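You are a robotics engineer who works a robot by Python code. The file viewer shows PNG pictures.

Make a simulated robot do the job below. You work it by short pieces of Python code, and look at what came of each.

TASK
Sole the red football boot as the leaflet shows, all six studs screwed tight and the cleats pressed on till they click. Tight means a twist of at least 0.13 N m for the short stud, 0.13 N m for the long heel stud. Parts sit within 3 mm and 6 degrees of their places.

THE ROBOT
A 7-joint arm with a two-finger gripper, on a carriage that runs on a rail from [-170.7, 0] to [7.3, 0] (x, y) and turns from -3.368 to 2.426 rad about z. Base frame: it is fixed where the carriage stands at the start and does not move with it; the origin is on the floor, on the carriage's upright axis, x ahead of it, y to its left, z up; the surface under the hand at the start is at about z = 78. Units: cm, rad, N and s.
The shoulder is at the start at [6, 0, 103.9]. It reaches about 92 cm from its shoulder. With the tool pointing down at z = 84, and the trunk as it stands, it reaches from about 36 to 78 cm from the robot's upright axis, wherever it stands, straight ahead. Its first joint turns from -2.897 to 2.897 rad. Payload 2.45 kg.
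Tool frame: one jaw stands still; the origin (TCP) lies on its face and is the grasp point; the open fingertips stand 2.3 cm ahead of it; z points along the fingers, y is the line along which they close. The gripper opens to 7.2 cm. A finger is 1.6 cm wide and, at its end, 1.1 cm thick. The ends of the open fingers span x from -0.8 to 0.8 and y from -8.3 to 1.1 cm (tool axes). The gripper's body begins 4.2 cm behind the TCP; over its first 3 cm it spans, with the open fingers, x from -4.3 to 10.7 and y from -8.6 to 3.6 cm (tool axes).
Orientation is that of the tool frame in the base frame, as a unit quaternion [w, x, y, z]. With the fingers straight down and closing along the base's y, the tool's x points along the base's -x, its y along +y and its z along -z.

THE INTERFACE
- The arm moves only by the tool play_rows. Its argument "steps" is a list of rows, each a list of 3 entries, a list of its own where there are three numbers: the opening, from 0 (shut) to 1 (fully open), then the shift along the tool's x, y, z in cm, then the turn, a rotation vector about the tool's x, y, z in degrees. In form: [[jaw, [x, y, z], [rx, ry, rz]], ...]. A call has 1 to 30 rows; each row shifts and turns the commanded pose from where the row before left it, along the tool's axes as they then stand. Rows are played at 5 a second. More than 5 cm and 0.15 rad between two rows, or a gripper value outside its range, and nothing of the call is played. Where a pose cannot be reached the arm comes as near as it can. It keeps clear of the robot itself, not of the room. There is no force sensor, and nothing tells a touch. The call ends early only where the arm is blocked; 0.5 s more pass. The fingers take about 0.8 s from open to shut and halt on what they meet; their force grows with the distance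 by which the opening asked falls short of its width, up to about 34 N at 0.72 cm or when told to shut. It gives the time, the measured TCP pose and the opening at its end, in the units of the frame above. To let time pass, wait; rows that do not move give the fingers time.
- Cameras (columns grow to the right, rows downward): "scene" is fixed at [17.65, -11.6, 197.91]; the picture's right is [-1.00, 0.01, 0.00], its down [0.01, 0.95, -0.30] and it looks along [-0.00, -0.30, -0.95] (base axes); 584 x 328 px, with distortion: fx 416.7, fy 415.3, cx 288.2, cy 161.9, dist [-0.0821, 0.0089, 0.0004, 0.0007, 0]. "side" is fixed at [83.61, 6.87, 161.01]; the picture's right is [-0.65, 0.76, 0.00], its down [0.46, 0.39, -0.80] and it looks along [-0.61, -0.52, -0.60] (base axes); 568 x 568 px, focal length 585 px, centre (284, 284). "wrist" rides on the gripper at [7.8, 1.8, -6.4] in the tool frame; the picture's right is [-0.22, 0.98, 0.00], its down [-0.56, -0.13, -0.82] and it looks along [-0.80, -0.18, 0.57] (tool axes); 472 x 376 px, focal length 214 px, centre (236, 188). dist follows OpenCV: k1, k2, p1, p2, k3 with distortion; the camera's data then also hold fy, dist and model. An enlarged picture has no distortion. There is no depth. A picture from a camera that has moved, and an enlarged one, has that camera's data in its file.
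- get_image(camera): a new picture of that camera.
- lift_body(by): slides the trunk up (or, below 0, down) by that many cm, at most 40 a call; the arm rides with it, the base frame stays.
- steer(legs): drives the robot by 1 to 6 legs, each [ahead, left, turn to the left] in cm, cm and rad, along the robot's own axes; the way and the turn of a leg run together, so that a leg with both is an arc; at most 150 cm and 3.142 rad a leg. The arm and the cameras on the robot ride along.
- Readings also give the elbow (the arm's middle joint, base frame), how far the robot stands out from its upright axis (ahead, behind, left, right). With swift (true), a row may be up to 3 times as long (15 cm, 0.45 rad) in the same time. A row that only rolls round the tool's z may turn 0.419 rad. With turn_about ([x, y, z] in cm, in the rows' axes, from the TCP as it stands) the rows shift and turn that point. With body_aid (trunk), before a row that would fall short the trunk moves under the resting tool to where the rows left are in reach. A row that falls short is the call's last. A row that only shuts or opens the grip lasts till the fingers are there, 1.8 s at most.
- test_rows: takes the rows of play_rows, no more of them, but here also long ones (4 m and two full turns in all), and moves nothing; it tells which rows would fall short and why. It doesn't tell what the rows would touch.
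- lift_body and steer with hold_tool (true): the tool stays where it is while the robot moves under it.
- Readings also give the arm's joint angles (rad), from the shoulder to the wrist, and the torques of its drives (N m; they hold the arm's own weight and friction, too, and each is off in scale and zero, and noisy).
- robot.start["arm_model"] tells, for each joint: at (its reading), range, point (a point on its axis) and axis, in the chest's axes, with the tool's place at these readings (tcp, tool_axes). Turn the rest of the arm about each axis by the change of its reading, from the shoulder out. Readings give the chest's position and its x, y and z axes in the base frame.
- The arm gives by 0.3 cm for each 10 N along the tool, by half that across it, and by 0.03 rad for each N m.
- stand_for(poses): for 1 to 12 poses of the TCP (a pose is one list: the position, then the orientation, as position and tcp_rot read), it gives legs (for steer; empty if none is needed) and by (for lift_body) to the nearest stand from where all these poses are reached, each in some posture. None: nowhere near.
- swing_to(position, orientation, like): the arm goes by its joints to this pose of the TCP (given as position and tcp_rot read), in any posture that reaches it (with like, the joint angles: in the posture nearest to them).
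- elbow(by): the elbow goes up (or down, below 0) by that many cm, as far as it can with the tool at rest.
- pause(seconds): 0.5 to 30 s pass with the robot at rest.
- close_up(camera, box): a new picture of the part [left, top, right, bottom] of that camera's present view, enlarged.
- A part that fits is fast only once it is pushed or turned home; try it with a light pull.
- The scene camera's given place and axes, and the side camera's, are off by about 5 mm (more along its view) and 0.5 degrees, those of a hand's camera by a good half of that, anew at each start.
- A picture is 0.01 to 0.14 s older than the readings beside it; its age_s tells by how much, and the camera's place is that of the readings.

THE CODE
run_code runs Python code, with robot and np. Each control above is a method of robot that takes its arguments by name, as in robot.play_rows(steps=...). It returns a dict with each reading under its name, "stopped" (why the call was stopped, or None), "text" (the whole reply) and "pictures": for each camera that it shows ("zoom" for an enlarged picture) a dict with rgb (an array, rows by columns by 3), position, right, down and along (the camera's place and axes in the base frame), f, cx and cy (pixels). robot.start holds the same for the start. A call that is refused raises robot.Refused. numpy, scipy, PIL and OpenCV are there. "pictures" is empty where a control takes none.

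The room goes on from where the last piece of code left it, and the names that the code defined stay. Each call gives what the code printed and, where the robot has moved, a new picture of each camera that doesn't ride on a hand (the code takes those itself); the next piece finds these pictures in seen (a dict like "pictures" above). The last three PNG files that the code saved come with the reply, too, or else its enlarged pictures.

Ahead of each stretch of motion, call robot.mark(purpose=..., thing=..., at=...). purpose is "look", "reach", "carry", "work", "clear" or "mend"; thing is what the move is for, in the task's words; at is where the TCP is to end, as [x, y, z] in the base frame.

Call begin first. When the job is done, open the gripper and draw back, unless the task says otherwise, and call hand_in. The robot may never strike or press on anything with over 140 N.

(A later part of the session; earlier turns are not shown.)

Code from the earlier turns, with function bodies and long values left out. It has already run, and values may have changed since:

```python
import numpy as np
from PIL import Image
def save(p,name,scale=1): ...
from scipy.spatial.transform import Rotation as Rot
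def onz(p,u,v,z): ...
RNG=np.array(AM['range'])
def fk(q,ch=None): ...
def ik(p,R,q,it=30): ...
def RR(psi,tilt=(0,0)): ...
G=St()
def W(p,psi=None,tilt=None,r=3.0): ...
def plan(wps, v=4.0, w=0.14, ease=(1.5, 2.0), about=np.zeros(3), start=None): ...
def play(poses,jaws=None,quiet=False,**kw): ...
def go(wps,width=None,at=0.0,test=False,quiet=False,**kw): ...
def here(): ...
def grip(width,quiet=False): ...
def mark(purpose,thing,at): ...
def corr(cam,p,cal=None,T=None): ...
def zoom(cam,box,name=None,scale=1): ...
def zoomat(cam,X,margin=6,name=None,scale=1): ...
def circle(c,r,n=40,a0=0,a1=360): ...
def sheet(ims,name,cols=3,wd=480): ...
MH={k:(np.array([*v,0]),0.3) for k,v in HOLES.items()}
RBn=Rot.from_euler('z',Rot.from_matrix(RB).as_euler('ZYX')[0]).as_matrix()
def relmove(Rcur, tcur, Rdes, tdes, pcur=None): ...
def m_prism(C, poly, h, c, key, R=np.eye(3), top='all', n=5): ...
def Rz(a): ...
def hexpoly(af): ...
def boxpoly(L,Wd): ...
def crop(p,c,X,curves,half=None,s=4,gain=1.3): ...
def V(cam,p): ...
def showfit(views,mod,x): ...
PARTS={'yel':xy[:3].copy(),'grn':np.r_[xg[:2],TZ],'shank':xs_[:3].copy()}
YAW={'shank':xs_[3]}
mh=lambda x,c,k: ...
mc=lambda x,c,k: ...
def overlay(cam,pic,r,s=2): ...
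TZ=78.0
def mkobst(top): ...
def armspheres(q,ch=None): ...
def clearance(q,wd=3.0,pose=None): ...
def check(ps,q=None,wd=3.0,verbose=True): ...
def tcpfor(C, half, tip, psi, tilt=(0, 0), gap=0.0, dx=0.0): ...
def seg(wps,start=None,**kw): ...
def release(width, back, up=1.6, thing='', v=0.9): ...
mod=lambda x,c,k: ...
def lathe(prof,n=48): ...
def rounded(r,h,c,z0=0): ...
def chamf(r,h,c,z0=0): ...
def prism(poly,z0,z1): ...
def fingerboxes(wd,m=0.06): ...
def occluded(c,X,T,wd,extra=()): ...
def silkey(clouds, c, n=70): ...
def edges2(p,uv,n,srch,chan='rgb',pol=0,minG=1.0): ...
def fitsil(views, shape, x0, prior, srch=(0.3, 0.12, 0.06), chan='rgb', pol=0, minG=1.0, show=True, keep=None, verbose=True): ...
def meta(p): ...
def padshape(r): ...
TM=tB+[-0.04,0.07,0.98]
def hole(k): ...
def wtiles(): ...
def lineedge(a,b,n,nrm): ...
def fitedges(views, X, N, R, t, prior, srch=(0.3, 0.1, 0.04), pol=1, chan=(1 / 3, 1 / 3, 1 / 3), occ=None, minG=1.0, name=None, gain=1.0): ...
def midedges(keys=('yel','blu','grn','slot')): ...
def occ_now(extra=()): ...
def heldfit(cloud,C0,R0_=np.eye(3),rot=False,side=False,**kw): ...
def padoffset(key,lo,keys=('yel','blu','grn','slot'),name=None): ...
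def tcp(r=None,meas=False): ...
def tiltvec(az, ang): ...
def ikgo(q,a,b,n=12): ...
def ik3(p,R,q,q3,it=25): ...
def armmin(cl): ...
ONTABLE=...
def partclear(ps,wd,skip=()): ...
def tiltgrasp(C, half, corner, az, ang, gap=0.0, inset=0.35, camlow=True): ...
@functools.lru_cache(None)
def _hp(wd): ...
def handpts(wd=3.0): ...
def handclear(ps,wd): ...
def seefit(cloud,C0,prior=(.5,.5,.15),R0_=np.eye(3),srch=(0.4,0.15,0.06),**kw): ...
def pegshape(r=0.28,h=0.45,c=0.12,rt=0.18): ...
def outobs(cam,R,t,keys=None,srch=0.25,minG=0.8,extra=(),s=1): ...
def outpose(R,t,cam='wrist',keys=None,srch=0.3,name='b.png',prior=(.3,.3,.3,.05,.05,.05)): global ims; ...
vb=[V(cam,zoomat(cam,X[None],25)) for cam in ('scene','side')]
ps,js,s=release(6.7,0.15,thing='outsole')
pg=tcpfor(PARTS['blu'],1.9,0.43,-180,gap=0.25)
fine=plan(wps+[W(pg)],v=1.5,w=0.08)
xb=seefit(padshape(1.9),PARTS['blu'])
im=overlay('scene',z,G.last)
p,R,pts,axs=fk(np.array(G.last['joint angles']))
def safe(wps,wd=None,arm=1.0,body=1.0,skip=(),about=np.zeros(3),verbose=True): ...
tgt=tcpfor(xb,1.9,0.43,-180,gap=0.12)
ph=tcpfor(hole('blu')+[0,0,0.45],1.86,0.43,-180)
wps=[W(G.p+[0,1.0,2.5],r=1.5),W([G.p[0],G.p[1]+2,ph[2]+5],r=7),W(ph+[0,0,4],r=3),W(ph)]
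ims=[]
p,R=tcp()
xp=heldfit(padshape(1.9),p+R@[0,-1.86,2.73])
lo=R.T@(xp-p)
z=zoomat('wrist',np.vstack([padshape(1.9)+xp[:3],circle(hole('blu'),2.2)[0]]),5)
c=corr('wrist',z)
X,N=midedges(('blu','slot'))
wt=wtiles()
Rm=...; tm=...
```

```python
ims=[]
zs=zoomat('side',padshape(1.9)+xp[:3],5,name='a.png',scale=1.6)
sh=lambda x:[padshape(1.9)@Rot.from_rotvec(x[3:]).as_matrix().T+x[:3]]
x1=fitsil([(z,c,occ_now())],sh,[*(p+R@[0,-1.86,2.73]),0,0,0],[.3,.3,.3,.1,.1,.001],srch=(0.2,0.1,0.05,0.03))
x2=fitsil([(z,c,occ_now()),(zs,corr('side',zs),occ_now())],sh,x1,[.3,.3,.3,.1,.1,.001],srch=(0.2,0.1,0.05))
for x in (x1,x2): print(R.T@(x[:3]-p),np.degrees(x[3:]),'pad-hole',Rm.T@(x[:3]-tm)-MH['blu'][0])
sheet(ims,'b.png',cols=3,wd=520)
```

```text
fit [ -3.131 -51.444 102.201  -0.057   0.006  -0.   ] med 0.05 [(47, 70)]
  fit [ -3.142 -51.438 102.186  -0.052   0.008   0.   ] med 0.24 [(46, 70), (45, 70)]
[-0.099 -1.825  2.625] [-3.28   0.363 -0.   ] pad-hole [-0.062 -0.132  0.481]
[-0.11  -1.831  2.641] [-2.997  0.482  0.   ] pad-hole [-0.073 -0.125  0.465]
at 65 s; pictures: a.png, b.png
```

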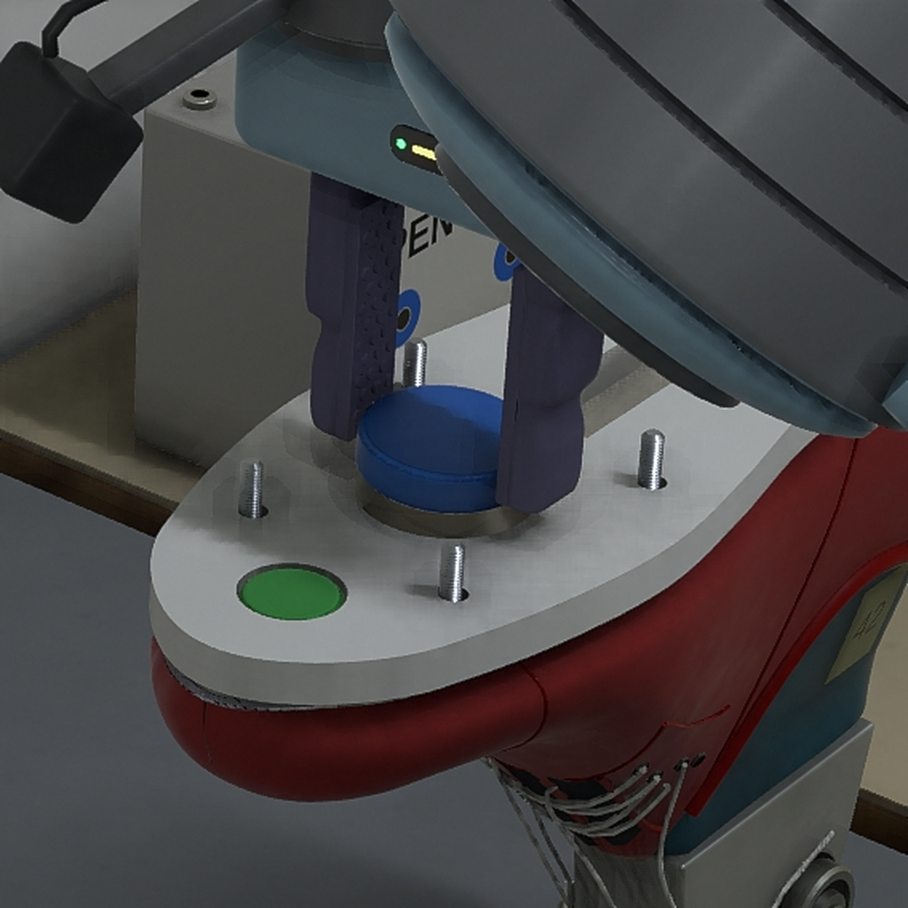

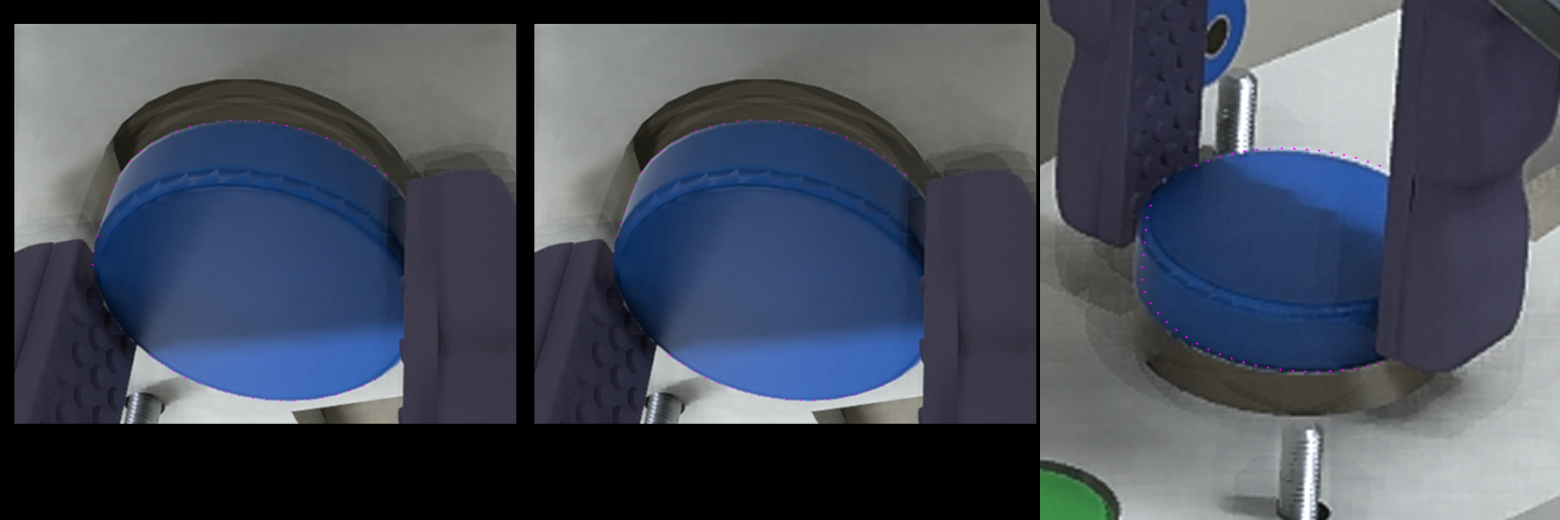

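```python
Rp=Rot.from_rotvec(x1[3:]).as_matrix(); tgtC=tm+Rm@MH['blu'][0]
pa_,psi,tl=relmove(Rp,x1[:3],np.eye(3),tgtC+[0,0,0.15]); Rn=RR(psi,tl)
low=min((pa_+Rn@[a,b,2.3])[2] for a in(-.8,.8) for b in (0,1.1,-3.66,-4.76)); print(psi,tl,'tip above top',low-tgtC[2])
go([W(pa_,psi,tl,r=0.1),W(pa_+[0,0,-(low-tgtC[2])+0.02])],v=0.3,w=0.03)
ps,js,s=release(4.3,0.12,thing='blue pad'); play(ps,js)
z=zoom('wrist',[120,70,300,215],'a.png',2)
```

```text
-179.9996732694288 [ 3.28  -0.363] tip above top 0.3045818134809508
t 65.9 pos [ -2.94 -53.23 104.15] err [0.05 0.05 0.05] rot err [-0.07  0.02 -0.11] w 3.66 stopped None
   q [1.054, 0.944, -1.283, 1.541, 0.374, 1.674, 0.218] tq [1.18, -20.85, -7.06, -5.38, -0.36, -0.08, 0.06] elbow [19.36, -30.83, 126.65] chest [-0.05, -0.0, 103.83]
t 67.0 pos [ -3.   -53.46 103.89] err [-0.01 -0.06 -0.21] rot err [-0.07 -0.09 -0.23] w 4.27 stopped None
   q [1.059, 0.946, -1.279, 1.536, 0.374, 1.676, 0.22] tq [0.67, -21.81, -8.15, -6.56, -0.22, -0.01, 0.11] elbow [18.93, -31.18, 126.81] chest [-0.05, -0.0, 103.82]
at 67 s; pictures: scene, side, a.png
```

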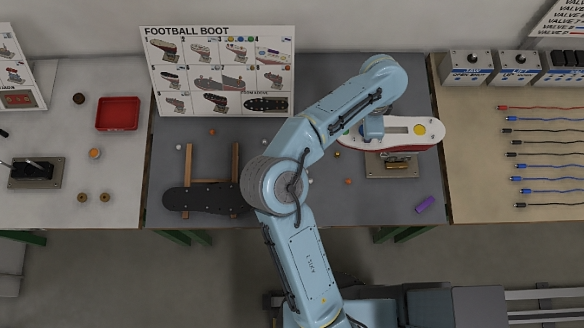

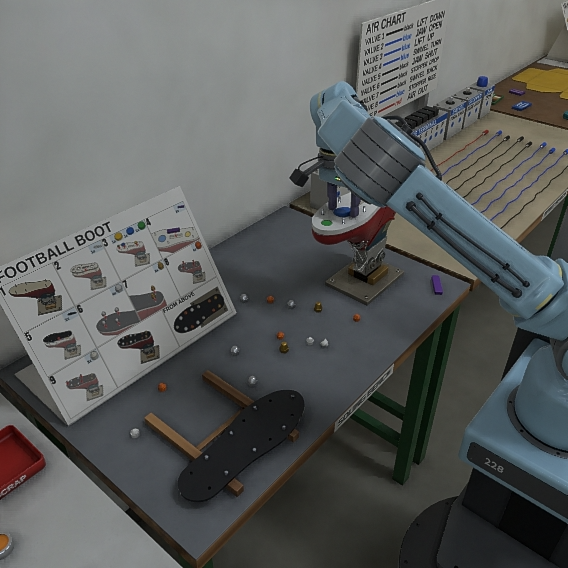

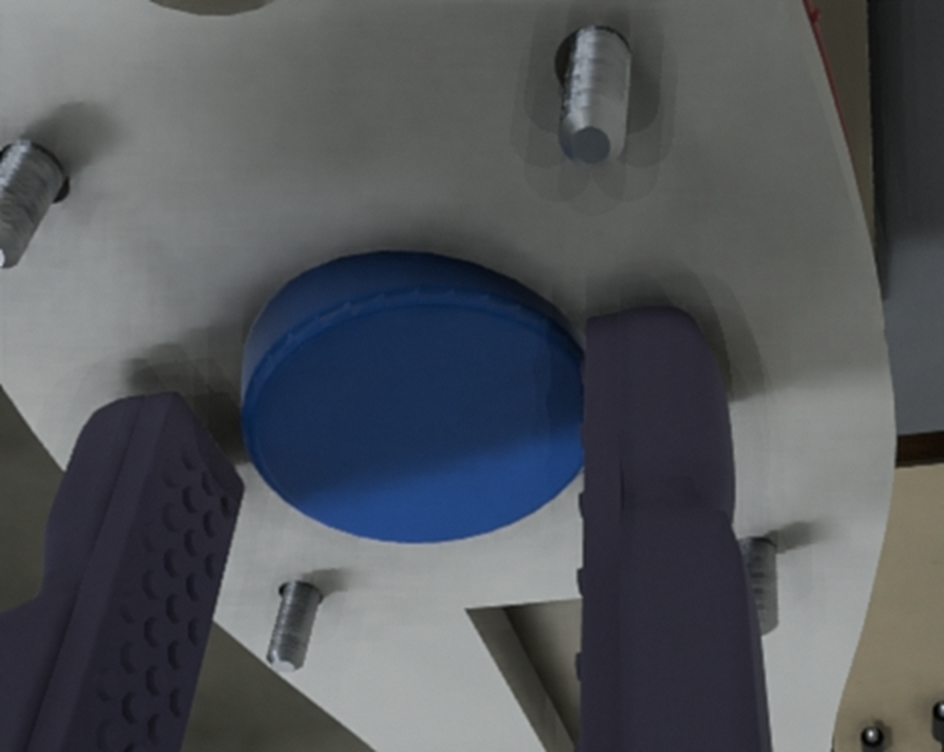

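```python
ims=[]; p,R=tcp()
z=zoomat('wrist',np.vstack([padshape(2.1)+hole('blu')-[0,0,0.3]]),5); c=corr('wrist',z)
zs=zoomat('side',padshape(1.9)+hole('blu'),5,name='a.png',scale=1.8)
X,N=midedges(('grn','slot')); wt=wtiles()
Rm,tm=fitedges(wt,X,N,RBn,TM,[.3,.3,.3,.003,.003,.003],occ=occ_now(),name='c.png')
def upper(X,x,c): return X[:,2]>TM[2]+0.08
x1=fitsil([(z,c,occ_now()),(zs,corr('side',zs),occ_now())],sh,[*(hole('blu')+[0,0.1,-0.4]),0.2,0,0],[.3,.3,.3,.2,.2,.001],srch=(0.3,0.2,0.1,0.05),keep=upper)
print(np.degrees(x1[3:]),'pad-hole',Rm.T@(x1[:3]-tm)-MH['blu'][0]); sheet(ims,'b.png',cols=2,wd=600)
```

```text
edges [-0.052  0.028  0.046] [-0.058 -0.099 -0.02 ] med 0.1 67
  fit [ -3.109 -51.185 101.267   0.202  -0.08    0.   ] med 0.24 [(33, 70), (25, 70)]
[11.601 -4.587  0.   ] pad-hole [-0.022  0.196 -0.429]
at 67 s; pictures: a.png, c.png, b.png
```

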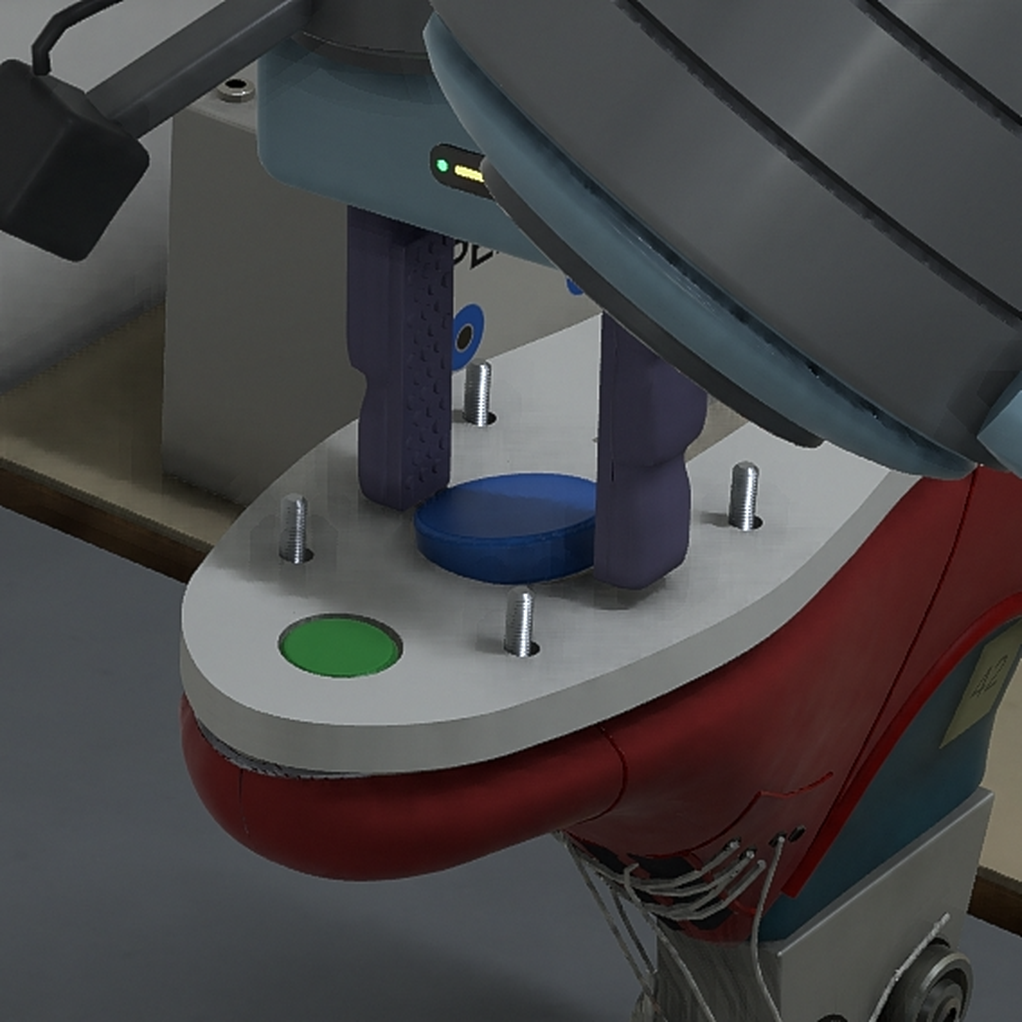

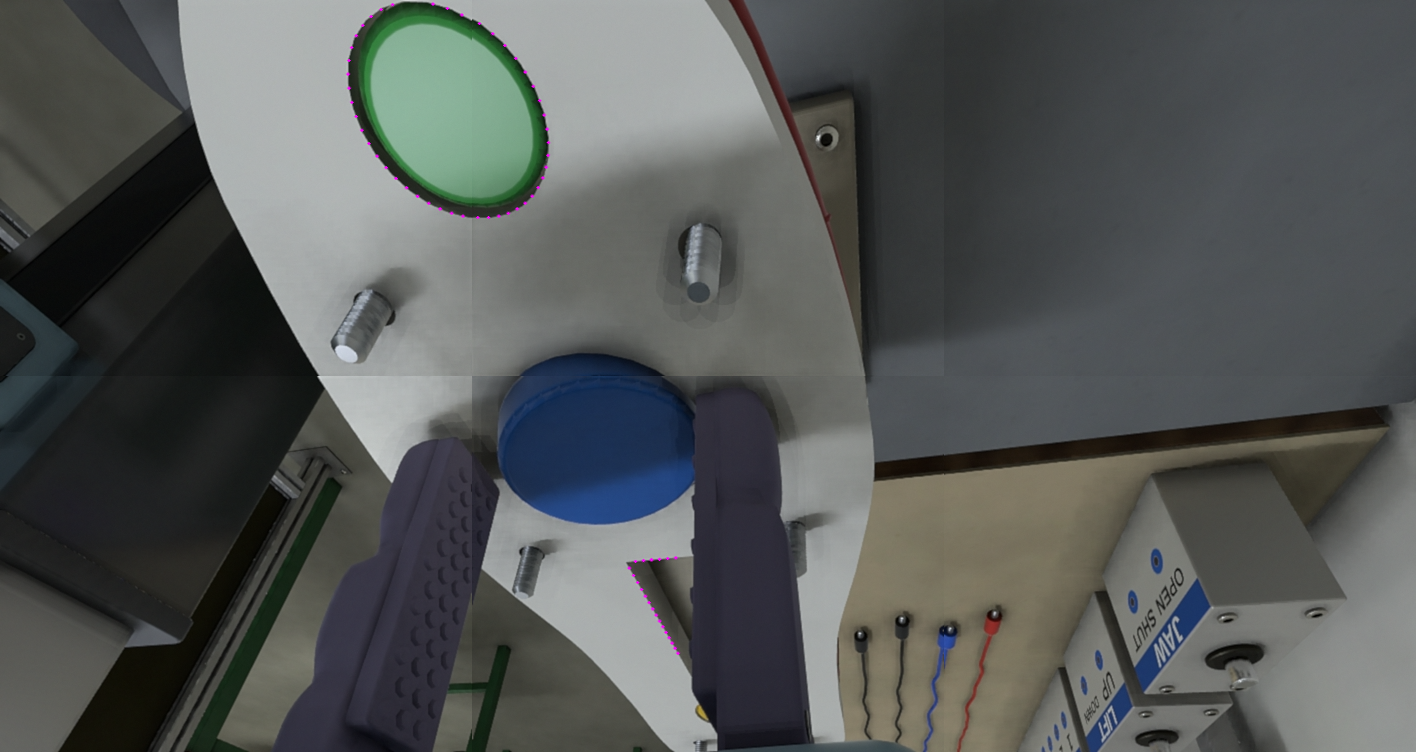

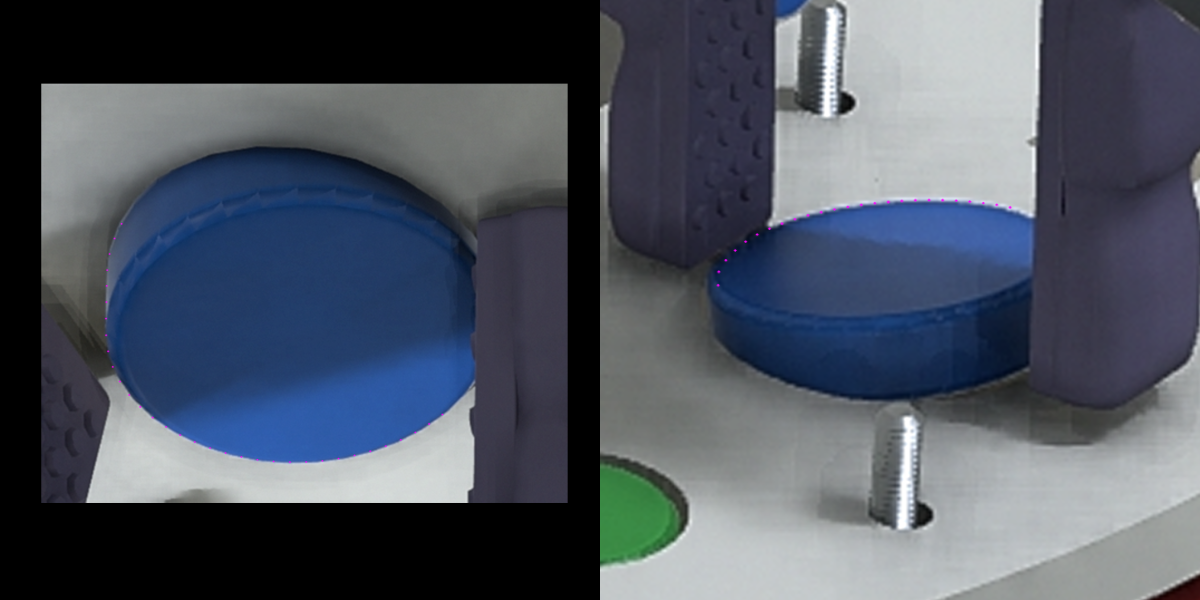

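```python
mark('mend','blue pad',G.p)
grip(3.66)
tip=np.array([0,0,2.3]); p,R=tcp()
go([W(G.p+RR(G.psi,G.tilt)@tip,tilt=(0,0))],about=tip,v=0.3,w=0.02)
grip(4.3)
z=zoom('wrist',[120,70,300,215],'a.png',2)
```

```text
t 67.6 pos [ -3.   -53.46 103.89] err [-0.01 -0.06 -0.21] rot err [-0.07 -0.09 -0.23] w 3.75 stopped None
   q [1.059, 0.946, -1.279, 1.536, 0.374, 1.676, 0.22] tq [0.55, -22.36, -8.28, -6.48, -0.18, -0.05, 0.08] elbow [18.93, -31.18, 126.81] chest [-0.05, -0.0, 103.82]
t 68.9 pos [ -2.97 -53.18 103.99] err [ 0.01  0.09 -0.11] rot err [-0.23 -0.11 -0.23] w 3.75 stopped None
   q [1.033, 0.935, -1.3, 1.585, 0.447, 1.606, 0.215] tq [0.52, -22.0, -8.32, -6.12, -0.16, -0.13, 0.06] elbow [20.0, -30.59, 127.26] chest [-0.06, 0.01, 103.82]
t 69.5 pos [ -2.94 -53.2  103.98] err [ 0.04  0.07 -0.12] rot err [-0.23 -0.11 -0.23] w 4.25 stopped None
   q [1.033, 0.935, -1.3, 1.585, 0.447, 1.604, 0.215] tq [0.55, -21.9, -8.41, -6.4, -0.23, -0.02, 0.09] elbow [20.0, -30.59, 127.26] chest [-0.05, -0.0, 103.82]
at 70 s; pictures: scene, side, a.png
```

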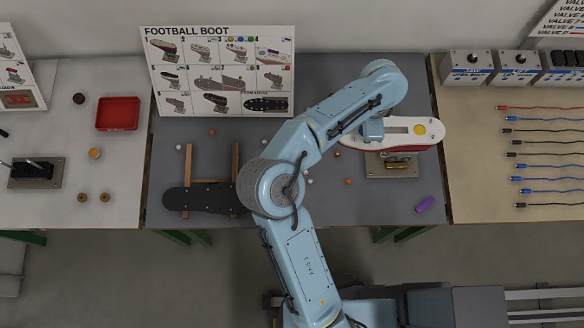

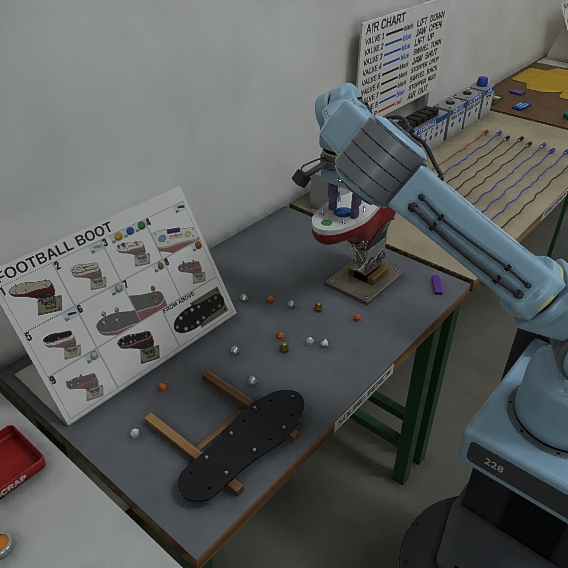

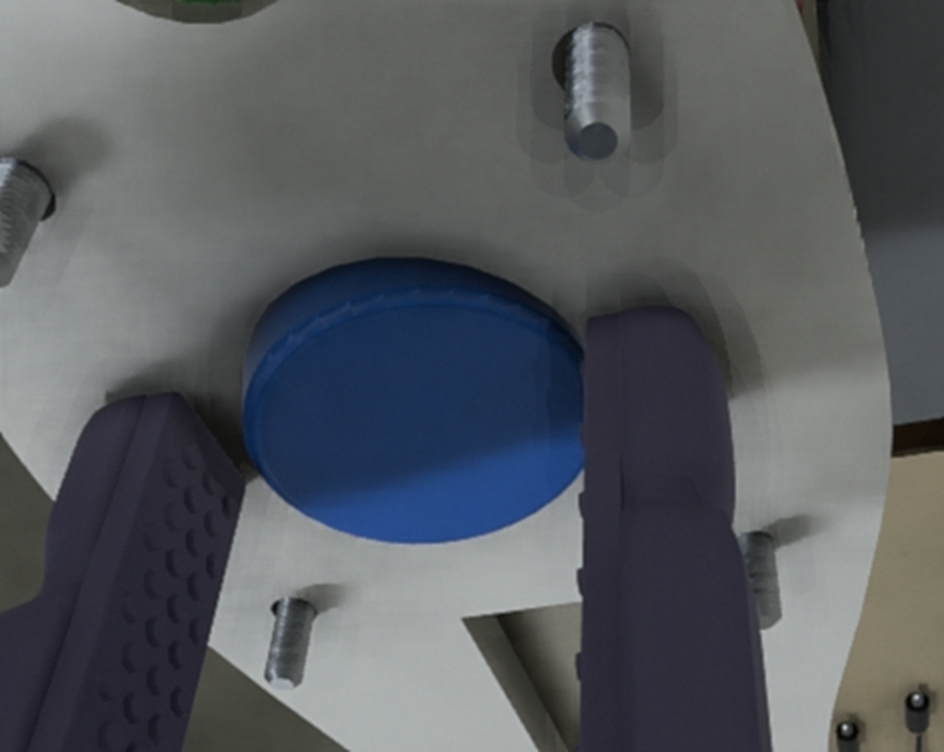

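```python
def bluefit(x0):
    global ims
    ims=[]; z=zoomat('wrist',np.vstack([padshape(2.1)+hole('blu')-[0,0,0.3]]),5); c=corr('wrist',z)
    zs=zoomat('side',padshape(1.9)+hole('blu'),5,name='a.png',scale=1.8)
    X,N=midedges(('grn','slot')); wt=wtiles()
    Rm,tm=fitedges(wt,X,N,RBn,TM,[.3,.3,.3,.003,.003,.003],occ=occ_now())
    x1=fitsil([(z,c,occ_now())],sh,x0,[.3,.3,.3,.2,.2,.001],srch=(0.3,0.2,0.1,0.05),keep=upper)
    print(np.degrees(x1[3:]),'pad-hole',Rm.T@(x1[:3]-tm)-MH['blu'][0],'tcp-hole',Rm.T@(G.p-tm)-MH['blu'][0]); sheet(ims,'b.png',cols=1,wd=700); return x1
x1=bluefit(x1)
go([W(G.p+[0,-0.25,0.05],r=0.1),W(G.p+[0,-0.25,1.3])],v=0.5)
x1=bluefit(x1)
```

```text
edges [-0.024  0.037  0.074] [-0.175 -0.077 -0.041] med 0.11 65
  fit [ -3.178 -51.211 101.103   0.139  -0.066   0.   ] med 0.06 [(27, 70)]
[ 7.94  -3.772  0.   ] pad-hole [-0.119  0.162 -0.62 ] tcp-hole [ 0.085 -1.907  2.372]
t 71.0 pos [ -3.15 -53.5  105.33] err [-0.17  0.02 -0.07] rot err [-0.23 -0.   -0.23] w 4.25 stopped None
   q [1.038, 0.929, -1.316, 1.552, 0.415, 1.649, 0.211] tq [0.92, -21.19, -8.06, -6.83, -0.24, 0.04, 0.14] elbow [19.35, -30.39, 127.14] chest [-0.03, -0.04, 103.85]
  edges [ 0.042  0.065 -0.017] [-0.015  0.042 -0.051] med 0.08 62
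  fit [ -2.805 -51.435 101.023  -0.008  -0.009   0.   ] med 0.1 [(31, 70)]
[-0.469 -0.506  0.   ] pad-hole [ 0.189 -0.091 -0.607] tcp-hole [ 0.014 -2.178  3.771]
at 71 s; pictures: scene, side, a.png, b.png
```

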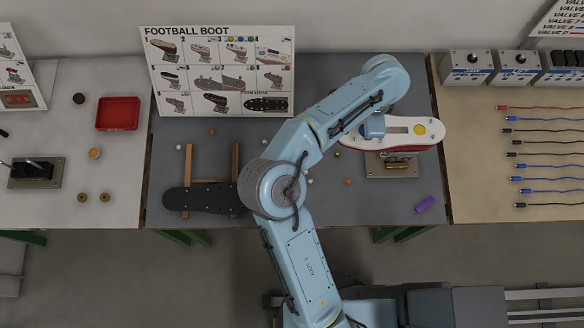

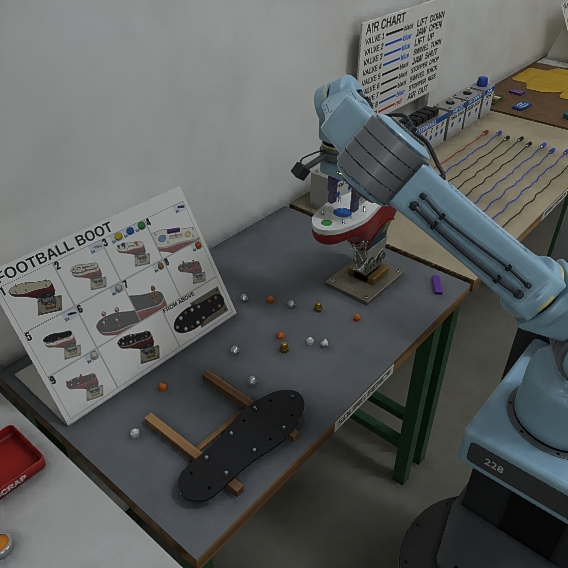

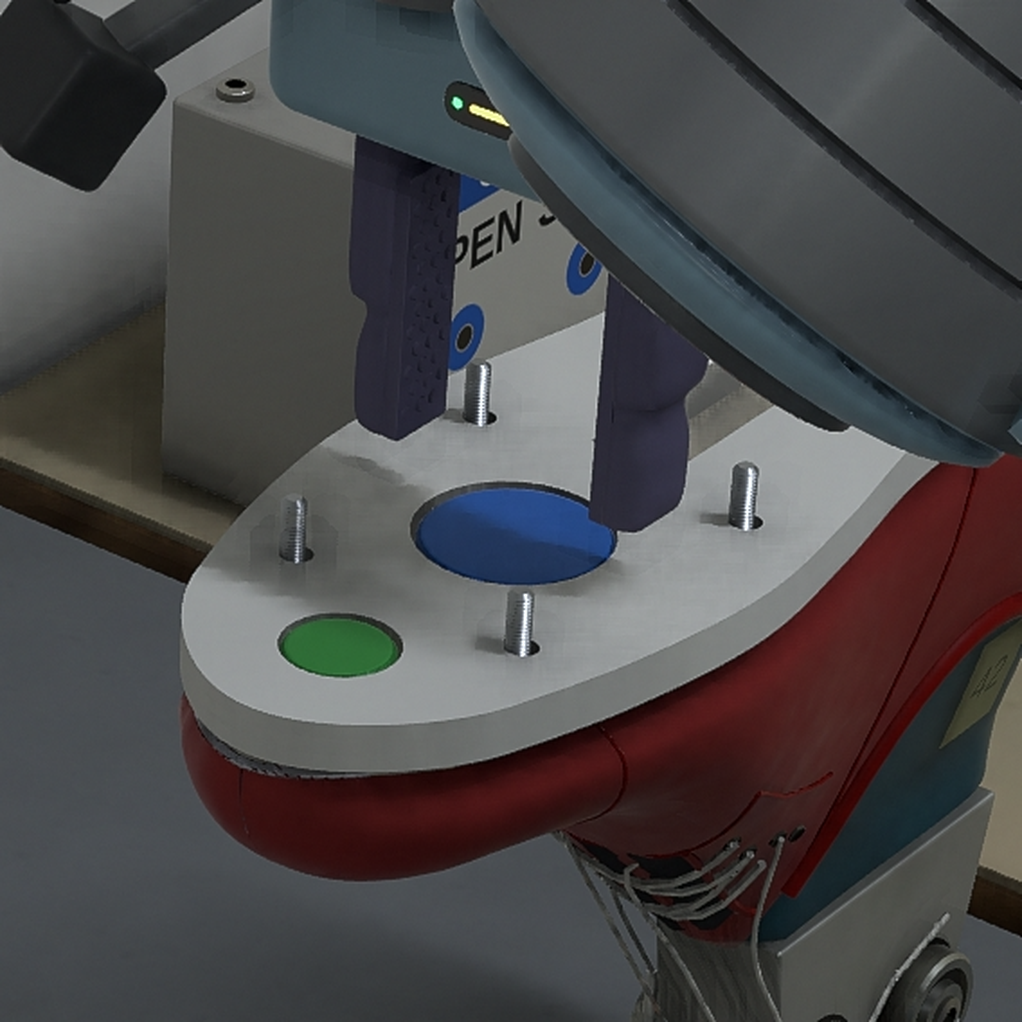

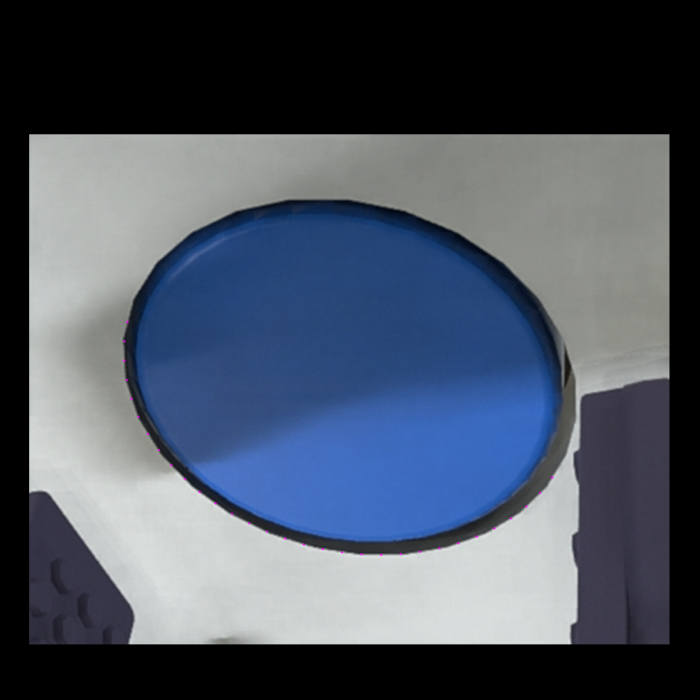

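```python
def boxshape(L,Wd,h,c=0.1,cv=0.2):
    P=[]
    for sx in(-1,1):
        for sy in (-1,1):
            for z,i in ((0,c),(c,0),(h-c,0),(h,c)):
                P+=[[sx*(L/2-i),sy*(Wd/2-cv-i*0.4),z],[sx*(L/2-cv-i*0.4),sy*(Wd/2-i),z]]
    return np.array(P)
psi=YAW['shank']-180; C=PARTS['shank']*[1,1,0]+[0,0,TZ]
pg=tcpfor(C,0.9,0.43,psi,gap=0.3)
wps=[W(G.p+[0,0,3.5],r=2),W([pg[0]+2,pg[1]+1,108],psi-5,(0,0),r=10),W(pg+[0,0,6],psi,r=2),W(pg+[0,0,1.5])]
safe(wps+[W(pg)],4.2,skip=['shank'])
mark('reach','shank',pg)
go(wps,width=2.7,at=0.35,v=3.8)
ims=[]; z=zoomat('wrist',boxshape(6.6,1.8,.95)@Rz(YAW['shank']).T+C,10); vs=[(z,corr('wrist',z),occ_now())]
x=fitsil(vs,lambda x:[boxshape(*x[4:])@Rz(x[3]).T+x[:3]],[*C,YAW['shank'],6.6,1.8,.95,.1,.2],[.5,.5,.05,3,.05,.05,.03,.03,.05]); sheet(ims,'a.png',cols=1,wd=800)
```

```text
n 34 {'fore': (4.1, 33), 'wrist': (3.8, 31), 'flange': (5.7, 33), 'body': (5.7, 29), 'fing': (2.6, 0)} q [ 1.67  1.04 -0.78  1.94  0.95  0.84 -0.89] lim [1.2  1.02 1.24 0.61 1.91 1.16 2.11]
   parts {}
t 74.4 pos [-22.84 -38.24  82.02] err [ 0.03 -0.04 -0.21] rot err [ 0.03 -0.11 -0.31] w 2.62 stopped None
   q [1.653, 1.016, -0.806, 1.941, 0.918, 0.86, -0.873] tq [0.67, -22.14, -6.37, -4.63, -0.06, -0.23, 0.05] elbow [0.11, -35.37, 123.05] chest [0.0, -0.02, 103.88]
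  fit [-23.734 -37.153  78.02   36.106   6.619   1.851   0.96    0.083   0.205] med 0.1 [(55, 70)]
at 74 s; pictures: scene, side, a.png
```

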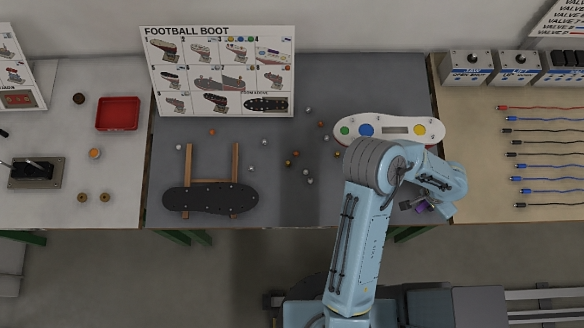

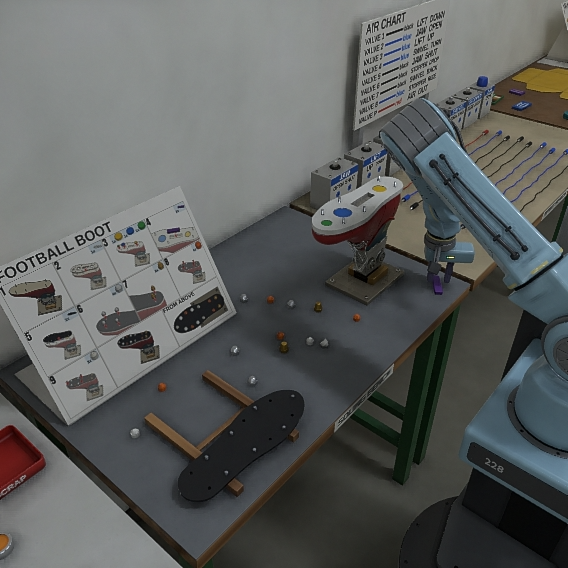

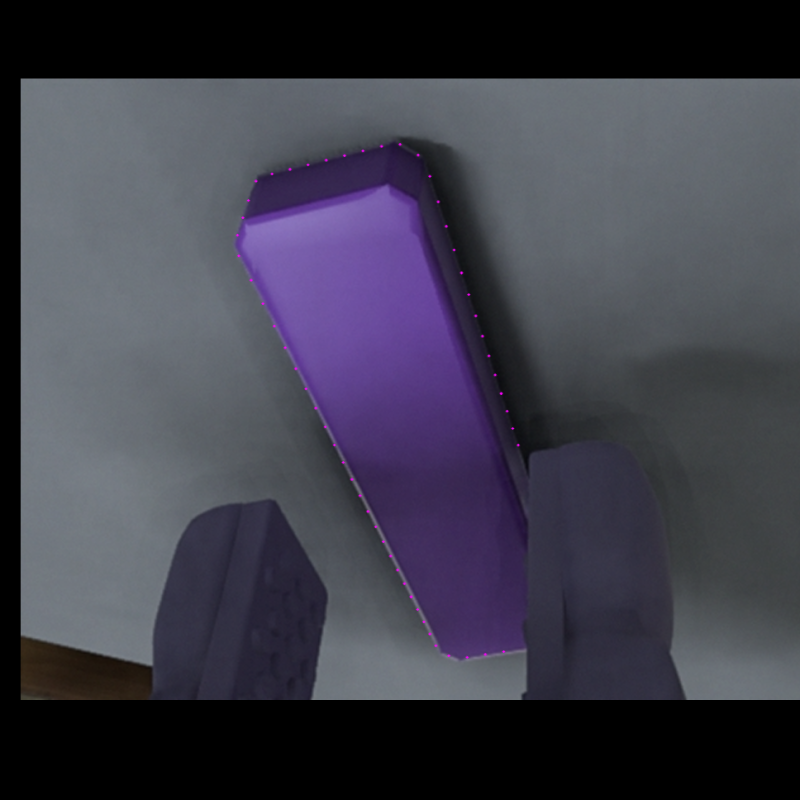

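```python
psi=x[3]-180; tgt=tcpfor(x[:3],0.92,0.45,psi,gap=0.08)
go([W(tgt+[0,0,0.8],psi,r=0.4),W(tgt,psi)],v=0.9,quiet=True)
grip(1.4)
SLOT=np.array([9.3,0,0]); TM=TM+[-0.02,0.03,0.03]
ph=tcpfor(TM+RBn@SLOT+[0,0,0.4],0.87,0.45,-180)
mark('carry','shank',ph-[0,0,0.8])
wps=[W(G.p+[0,0,3],r=1.5),W([G.p[0]+2,G.p[1],ph[2]+5.5],psi-15,r=7),W(ph+[0,0,4],-180,r=3),W(ph)]
safe(wps)
go(wps,v=3.5,ease=(2,3))
SHK=boxshape(6.6,1.8,.95,.09,.2)
def shankmeas(x0):
    global ims
    ims=[]; z=zoomat('wrist',SHK*[1.1,1.2,1]+x0[:3],12); c=corr('wrist',z)
    shs=lambda x:[SHK@Rot.from_rotvec(x[3:]).as_matrix().T+x[:3]]
    x1=fitsil([(z,c,occ_now())],shs,x0,[.3,.3,.3,.03,.03,.03],srch=(0.2,0.1,0.05,0.03))
    p,R=tcp(); lo=R.T@(x1[:3]-p)
    X,N=midedges(('blu','yel','slot')); wt=wtiles()
    Rm,tm=fitedges(wt,X,N,RBn,TM,[.3,.3,.3,.003,.003,.003],occ=occ_now([(lo+[-3.3,-.95,-1],lo+[3.3,.95,0])]),name='a.png')
    print('in tool',lo,'rot',np.degrees(x1[3:]),np.degrees(Rot.from_matrix(Rm).as_rotvec()),'shank-slot',Rm.T@(x1[:3]-tm)-SLOT); sheet(ims,'b.png',cols=1,wd=700); return x1,Rm,tm
p,R=tcp(); x1,Rm,tm=shankmeas(np.r_[p+R@[0,-0.87,2.75],0,0,0])
```

```text
t 76.3 pos [-23.14 -37.97  80.58] err [ 0.   -0.01 -0.19] rot err [ 0.    0.   -0.11] w 1.71 stopped None
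   q [1.676, 1.037, -0.78, 1.937, 0.953, 0.834, -0.908] tq [0.65, -22.53, -6.24, -4.33, -0.07, -0.19, 0.08] elbow [-0.77, -35.98, 122.22] chest [0.0, -0.02, 103.88]
  n 33 {'fore': (4.6, 0), 'wrist': (4.1, 2), 'body': (5.9, 11), 'fing': (0.5, 32)} q [ 1.19  0.92 -1.28  1.54  0.41  1.62  0.1 ] lim [1.2  1.05 1.28 0.61 1.95 1.18 2.11]
   parts {'shank': 1.0}
t 80.2 pos [-10.43 -52.34 104.63] err [-0.17 -0.08 -0.2 ] rot err [ 0.23  0.   -0.11] w 1.71 stopped None
   q [1.194, 0.92, -1.267, 1.539, 0.407, 1.614, 0.112] tq [0.24, -21.9, -8.25, -6.56, -0.21, -0.02, 0.11] elbow [14.5, -32.12, 127.53] chest [0.0, -0.02, 103.87]
  fit [-10.208 -51.38  102.266   0.     -0.004   0.009] med 0.06 [(40, 70)]
  edges [0.106 0.054 0.081] [ 0.08  -0.12  -0.044] med 0.14 39
in tool [ 0.047 -0.87   2.565] rot [ 0.011 -0.225  0.507] [ 0.079 -0.12   0.041] shank-slot [-0.057 -0.046  0.507]
at 80 s; pictures: scene, side, a.png, b.png
```

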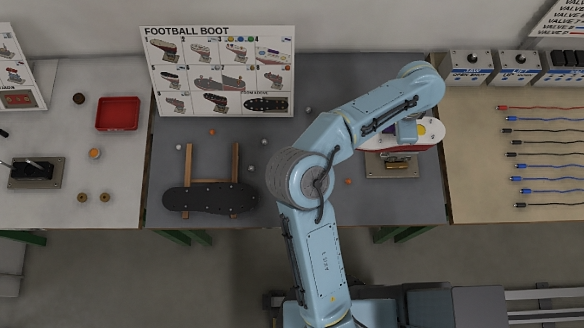

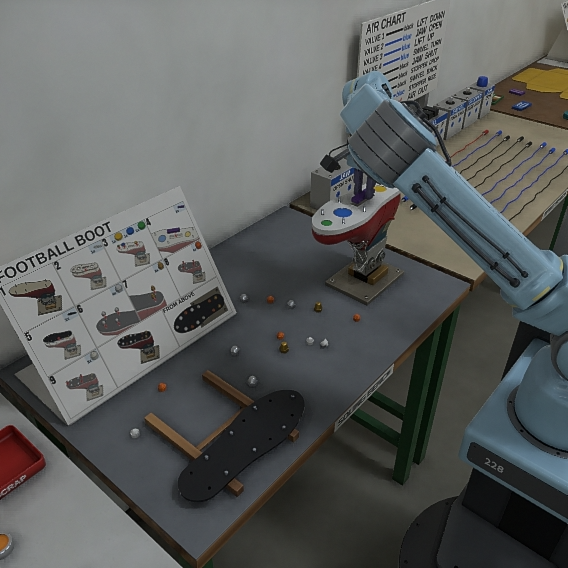

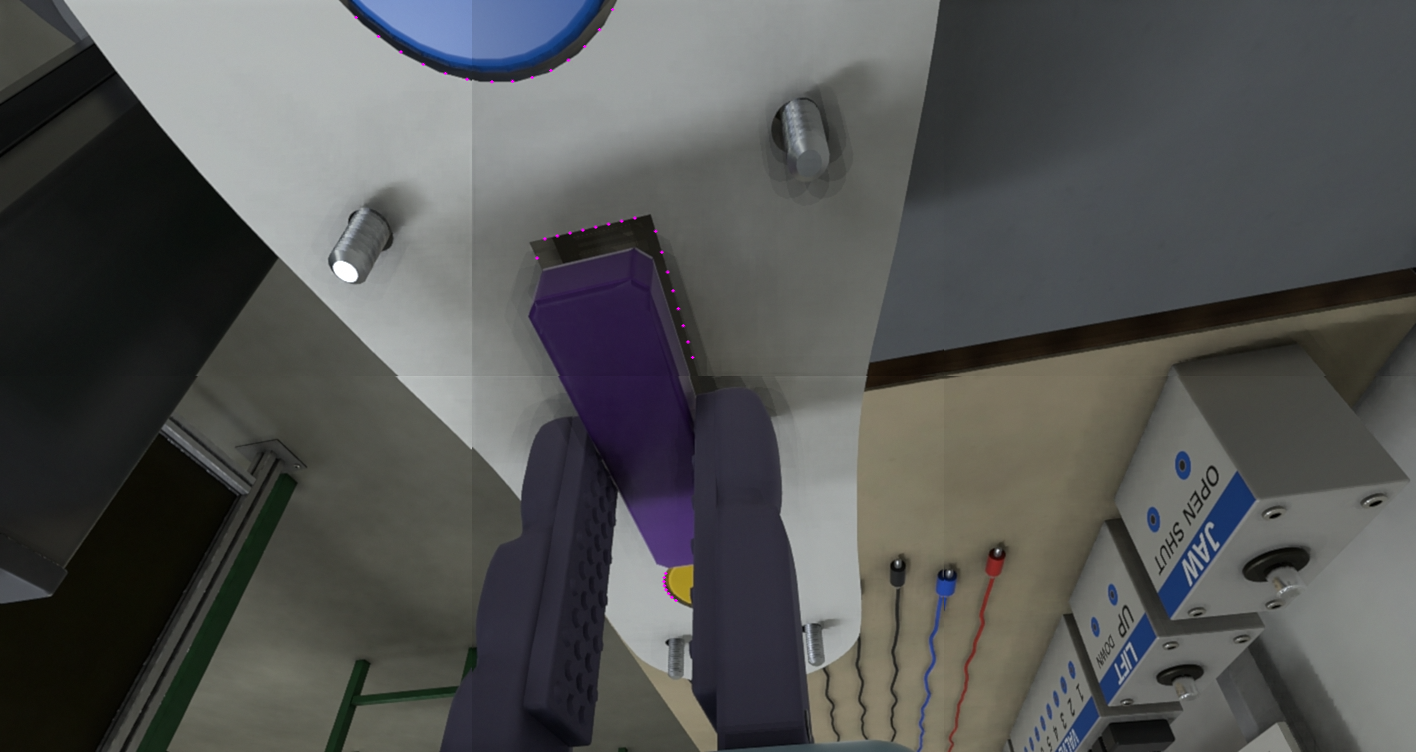

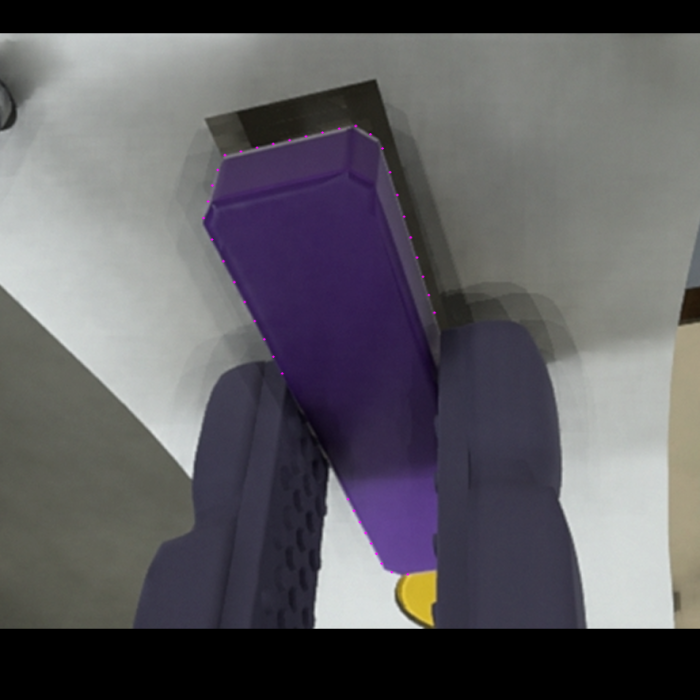

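```python
def sidecam_rel(Rm,tm,X,N,box,name=None,**kw):
    # side picture whose camera is shifted so that the sole's edges match its pose (Rm,tm) in the hand's frame
    zs=zoomat('side',box,4,name=name,scale=1.8); cs=corr('side',zs)
    R2,t2=fitedges([(zs,cs)],X,N,Rm,tm,[.2,.2,.2,1e-4,1e-4,1e-4],srch=(0.2,0.1,0.06),occ=occ_now(),**kw)
    cs=dict(cs); cs['position']=cs['position']-(t2-tm); return zs,cs
X,N=midedges(('blu','grn'))
zs,cs=sidecam_rel(Rm,tm,X,N,np.array([tm+[4,0,2],tm+[23,0,0]]),name='a.png')
ims=[]; z=zoomat('wrist',SHK*[1.1,1.2,1]+x1[:3],12); c=corr('wrist',z)
shs=lambda x:[SHK*x[6:]@Rot.from_rotvec(x[3:6]).as_matrix().T+x[:3]]
x2=fitsil([(z,c,occ_now()),(zs,cs,occ_now())],shs,np.r_[x1,1,1,1],[.3,.3,.3,.02,.02,.02,.01,.02,.03],srch=(0.15,0.08,0.04))
print(np.degrees(x2[3:6]),'shank-slot',Rm.T@(x2[:3]-tm)-SLOT,R.T@(x2[:3]-p)); sheet(ims,'b.png',cols=2,wd=700)
```

```text
edges [ 0.076  0.067 -0.023] [-0.     0.002  0.001] med 0.17 96
  fit [-10.195 -51.39  102.302  -0.006  -0.001   0.012   0.998   1.001   0.981] med 0.11 [(40, 70), (32, 70)]
[-0.323 -0.049  0.678] shank-slot [-0.045 -0.056  0.543] [ 0.06  -0.859  2.529]
at 80 s; pictures: a.png, b.png
```

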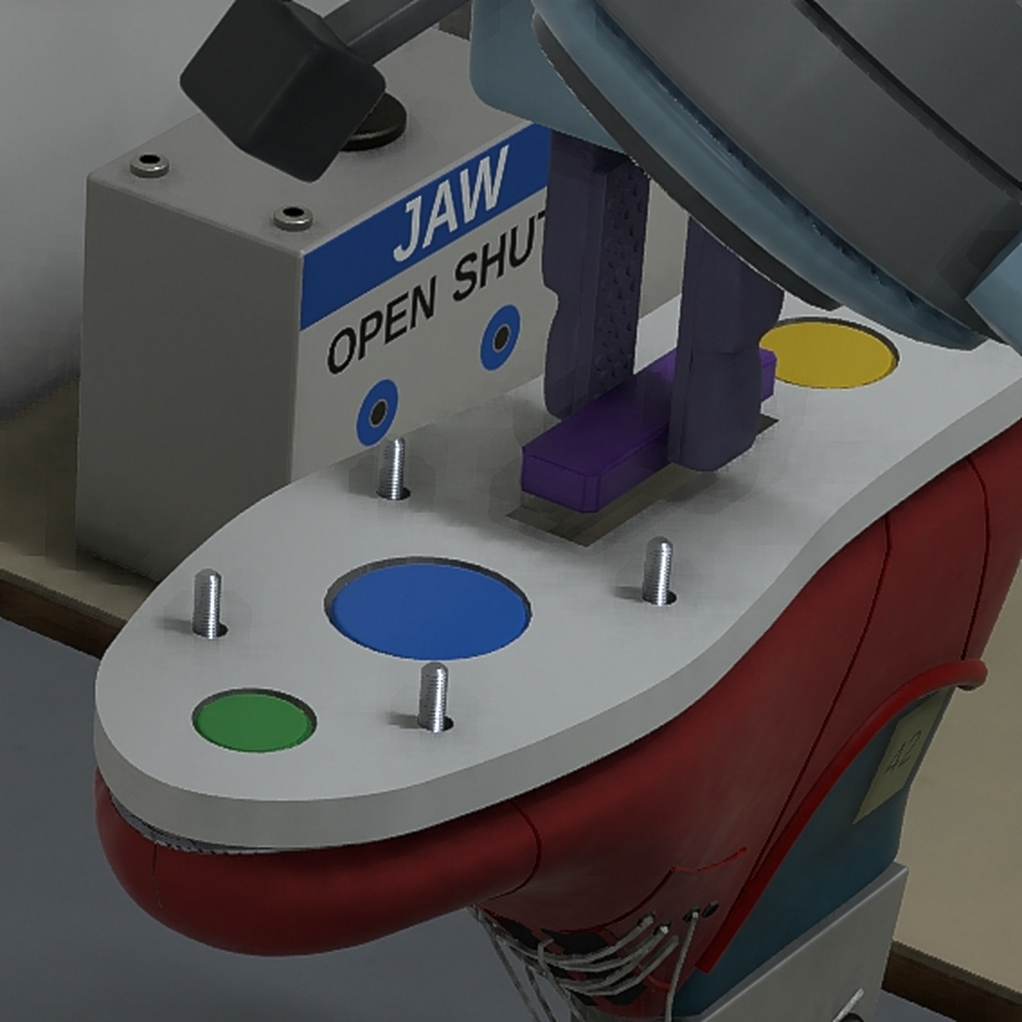

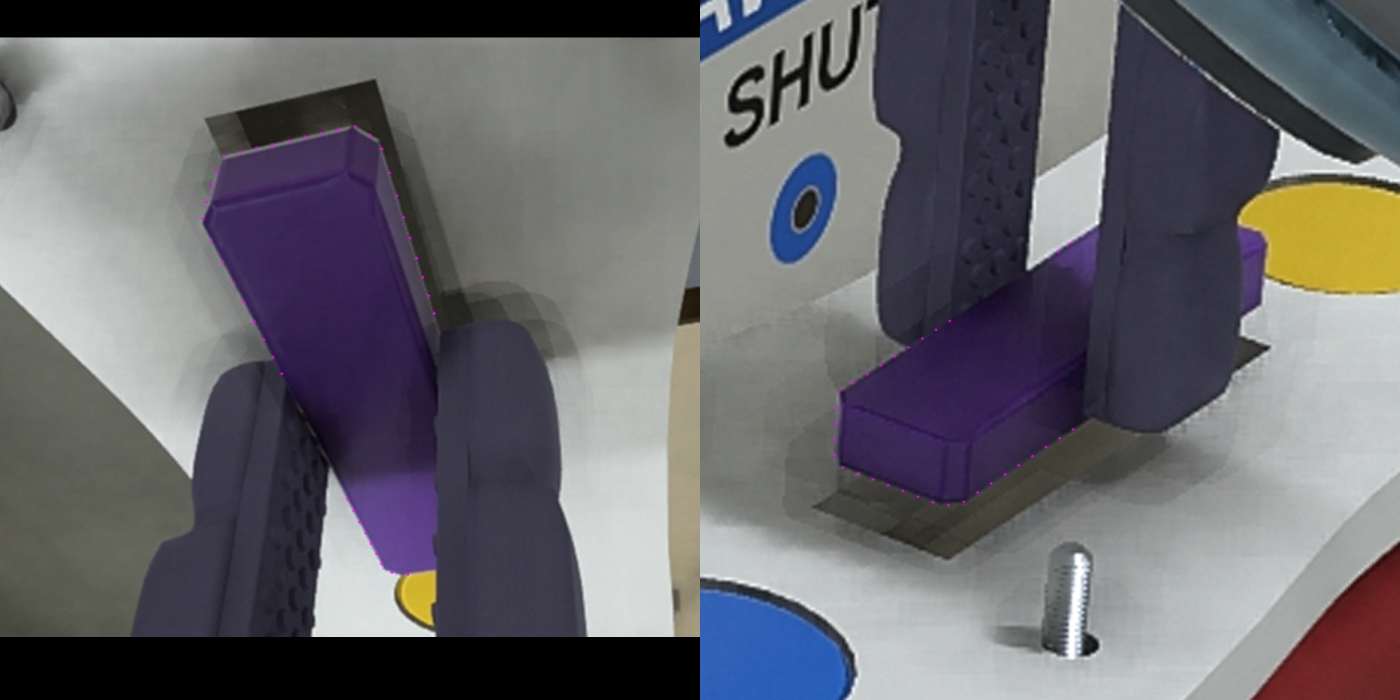

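```python
go([W(G.p+[0.05,0.05,-0.43],G.psi-0.5)],v=0.35)
x1,Rm,tm=shankmeas(np.r_[x1[:3]+[0.05,0.05,-0.43],0,0,0])
```

```text
t 81.1 pos [-10.23 -52.23 104.25] err [-0.02 -0.02 -0.15] rot err [ 0.12  0.11 -0.07] w 1.71 stopped None
   q [1.189, 0.925, -1.269, 1.55, 0.419, 1.606, 0.119] tq [0.18, -22.01, -8.02, -6.25, -0.09, -0.13, 0.08] elbow [14.93, -32.15, 127.42] chest [0.0, -0.02, 103.87]
  fit [-10.151 -51.334 101.835   0.002  -0.004  -0.   ] med 0.03 [(40, 70)]
  edges [0.007 0.025 0.04 ] [ 0.143 -0.129 -0.091] med 0.12 38
in tool [ 0.048 -0.87   2.565] rot [ 0.104 -0.203 -0.025] [ 0.143 -0.129 -0.005] shank-slot [0.098 0.029 0.118]
at 81 s; pictures: scene, side, a.png, b.png
```

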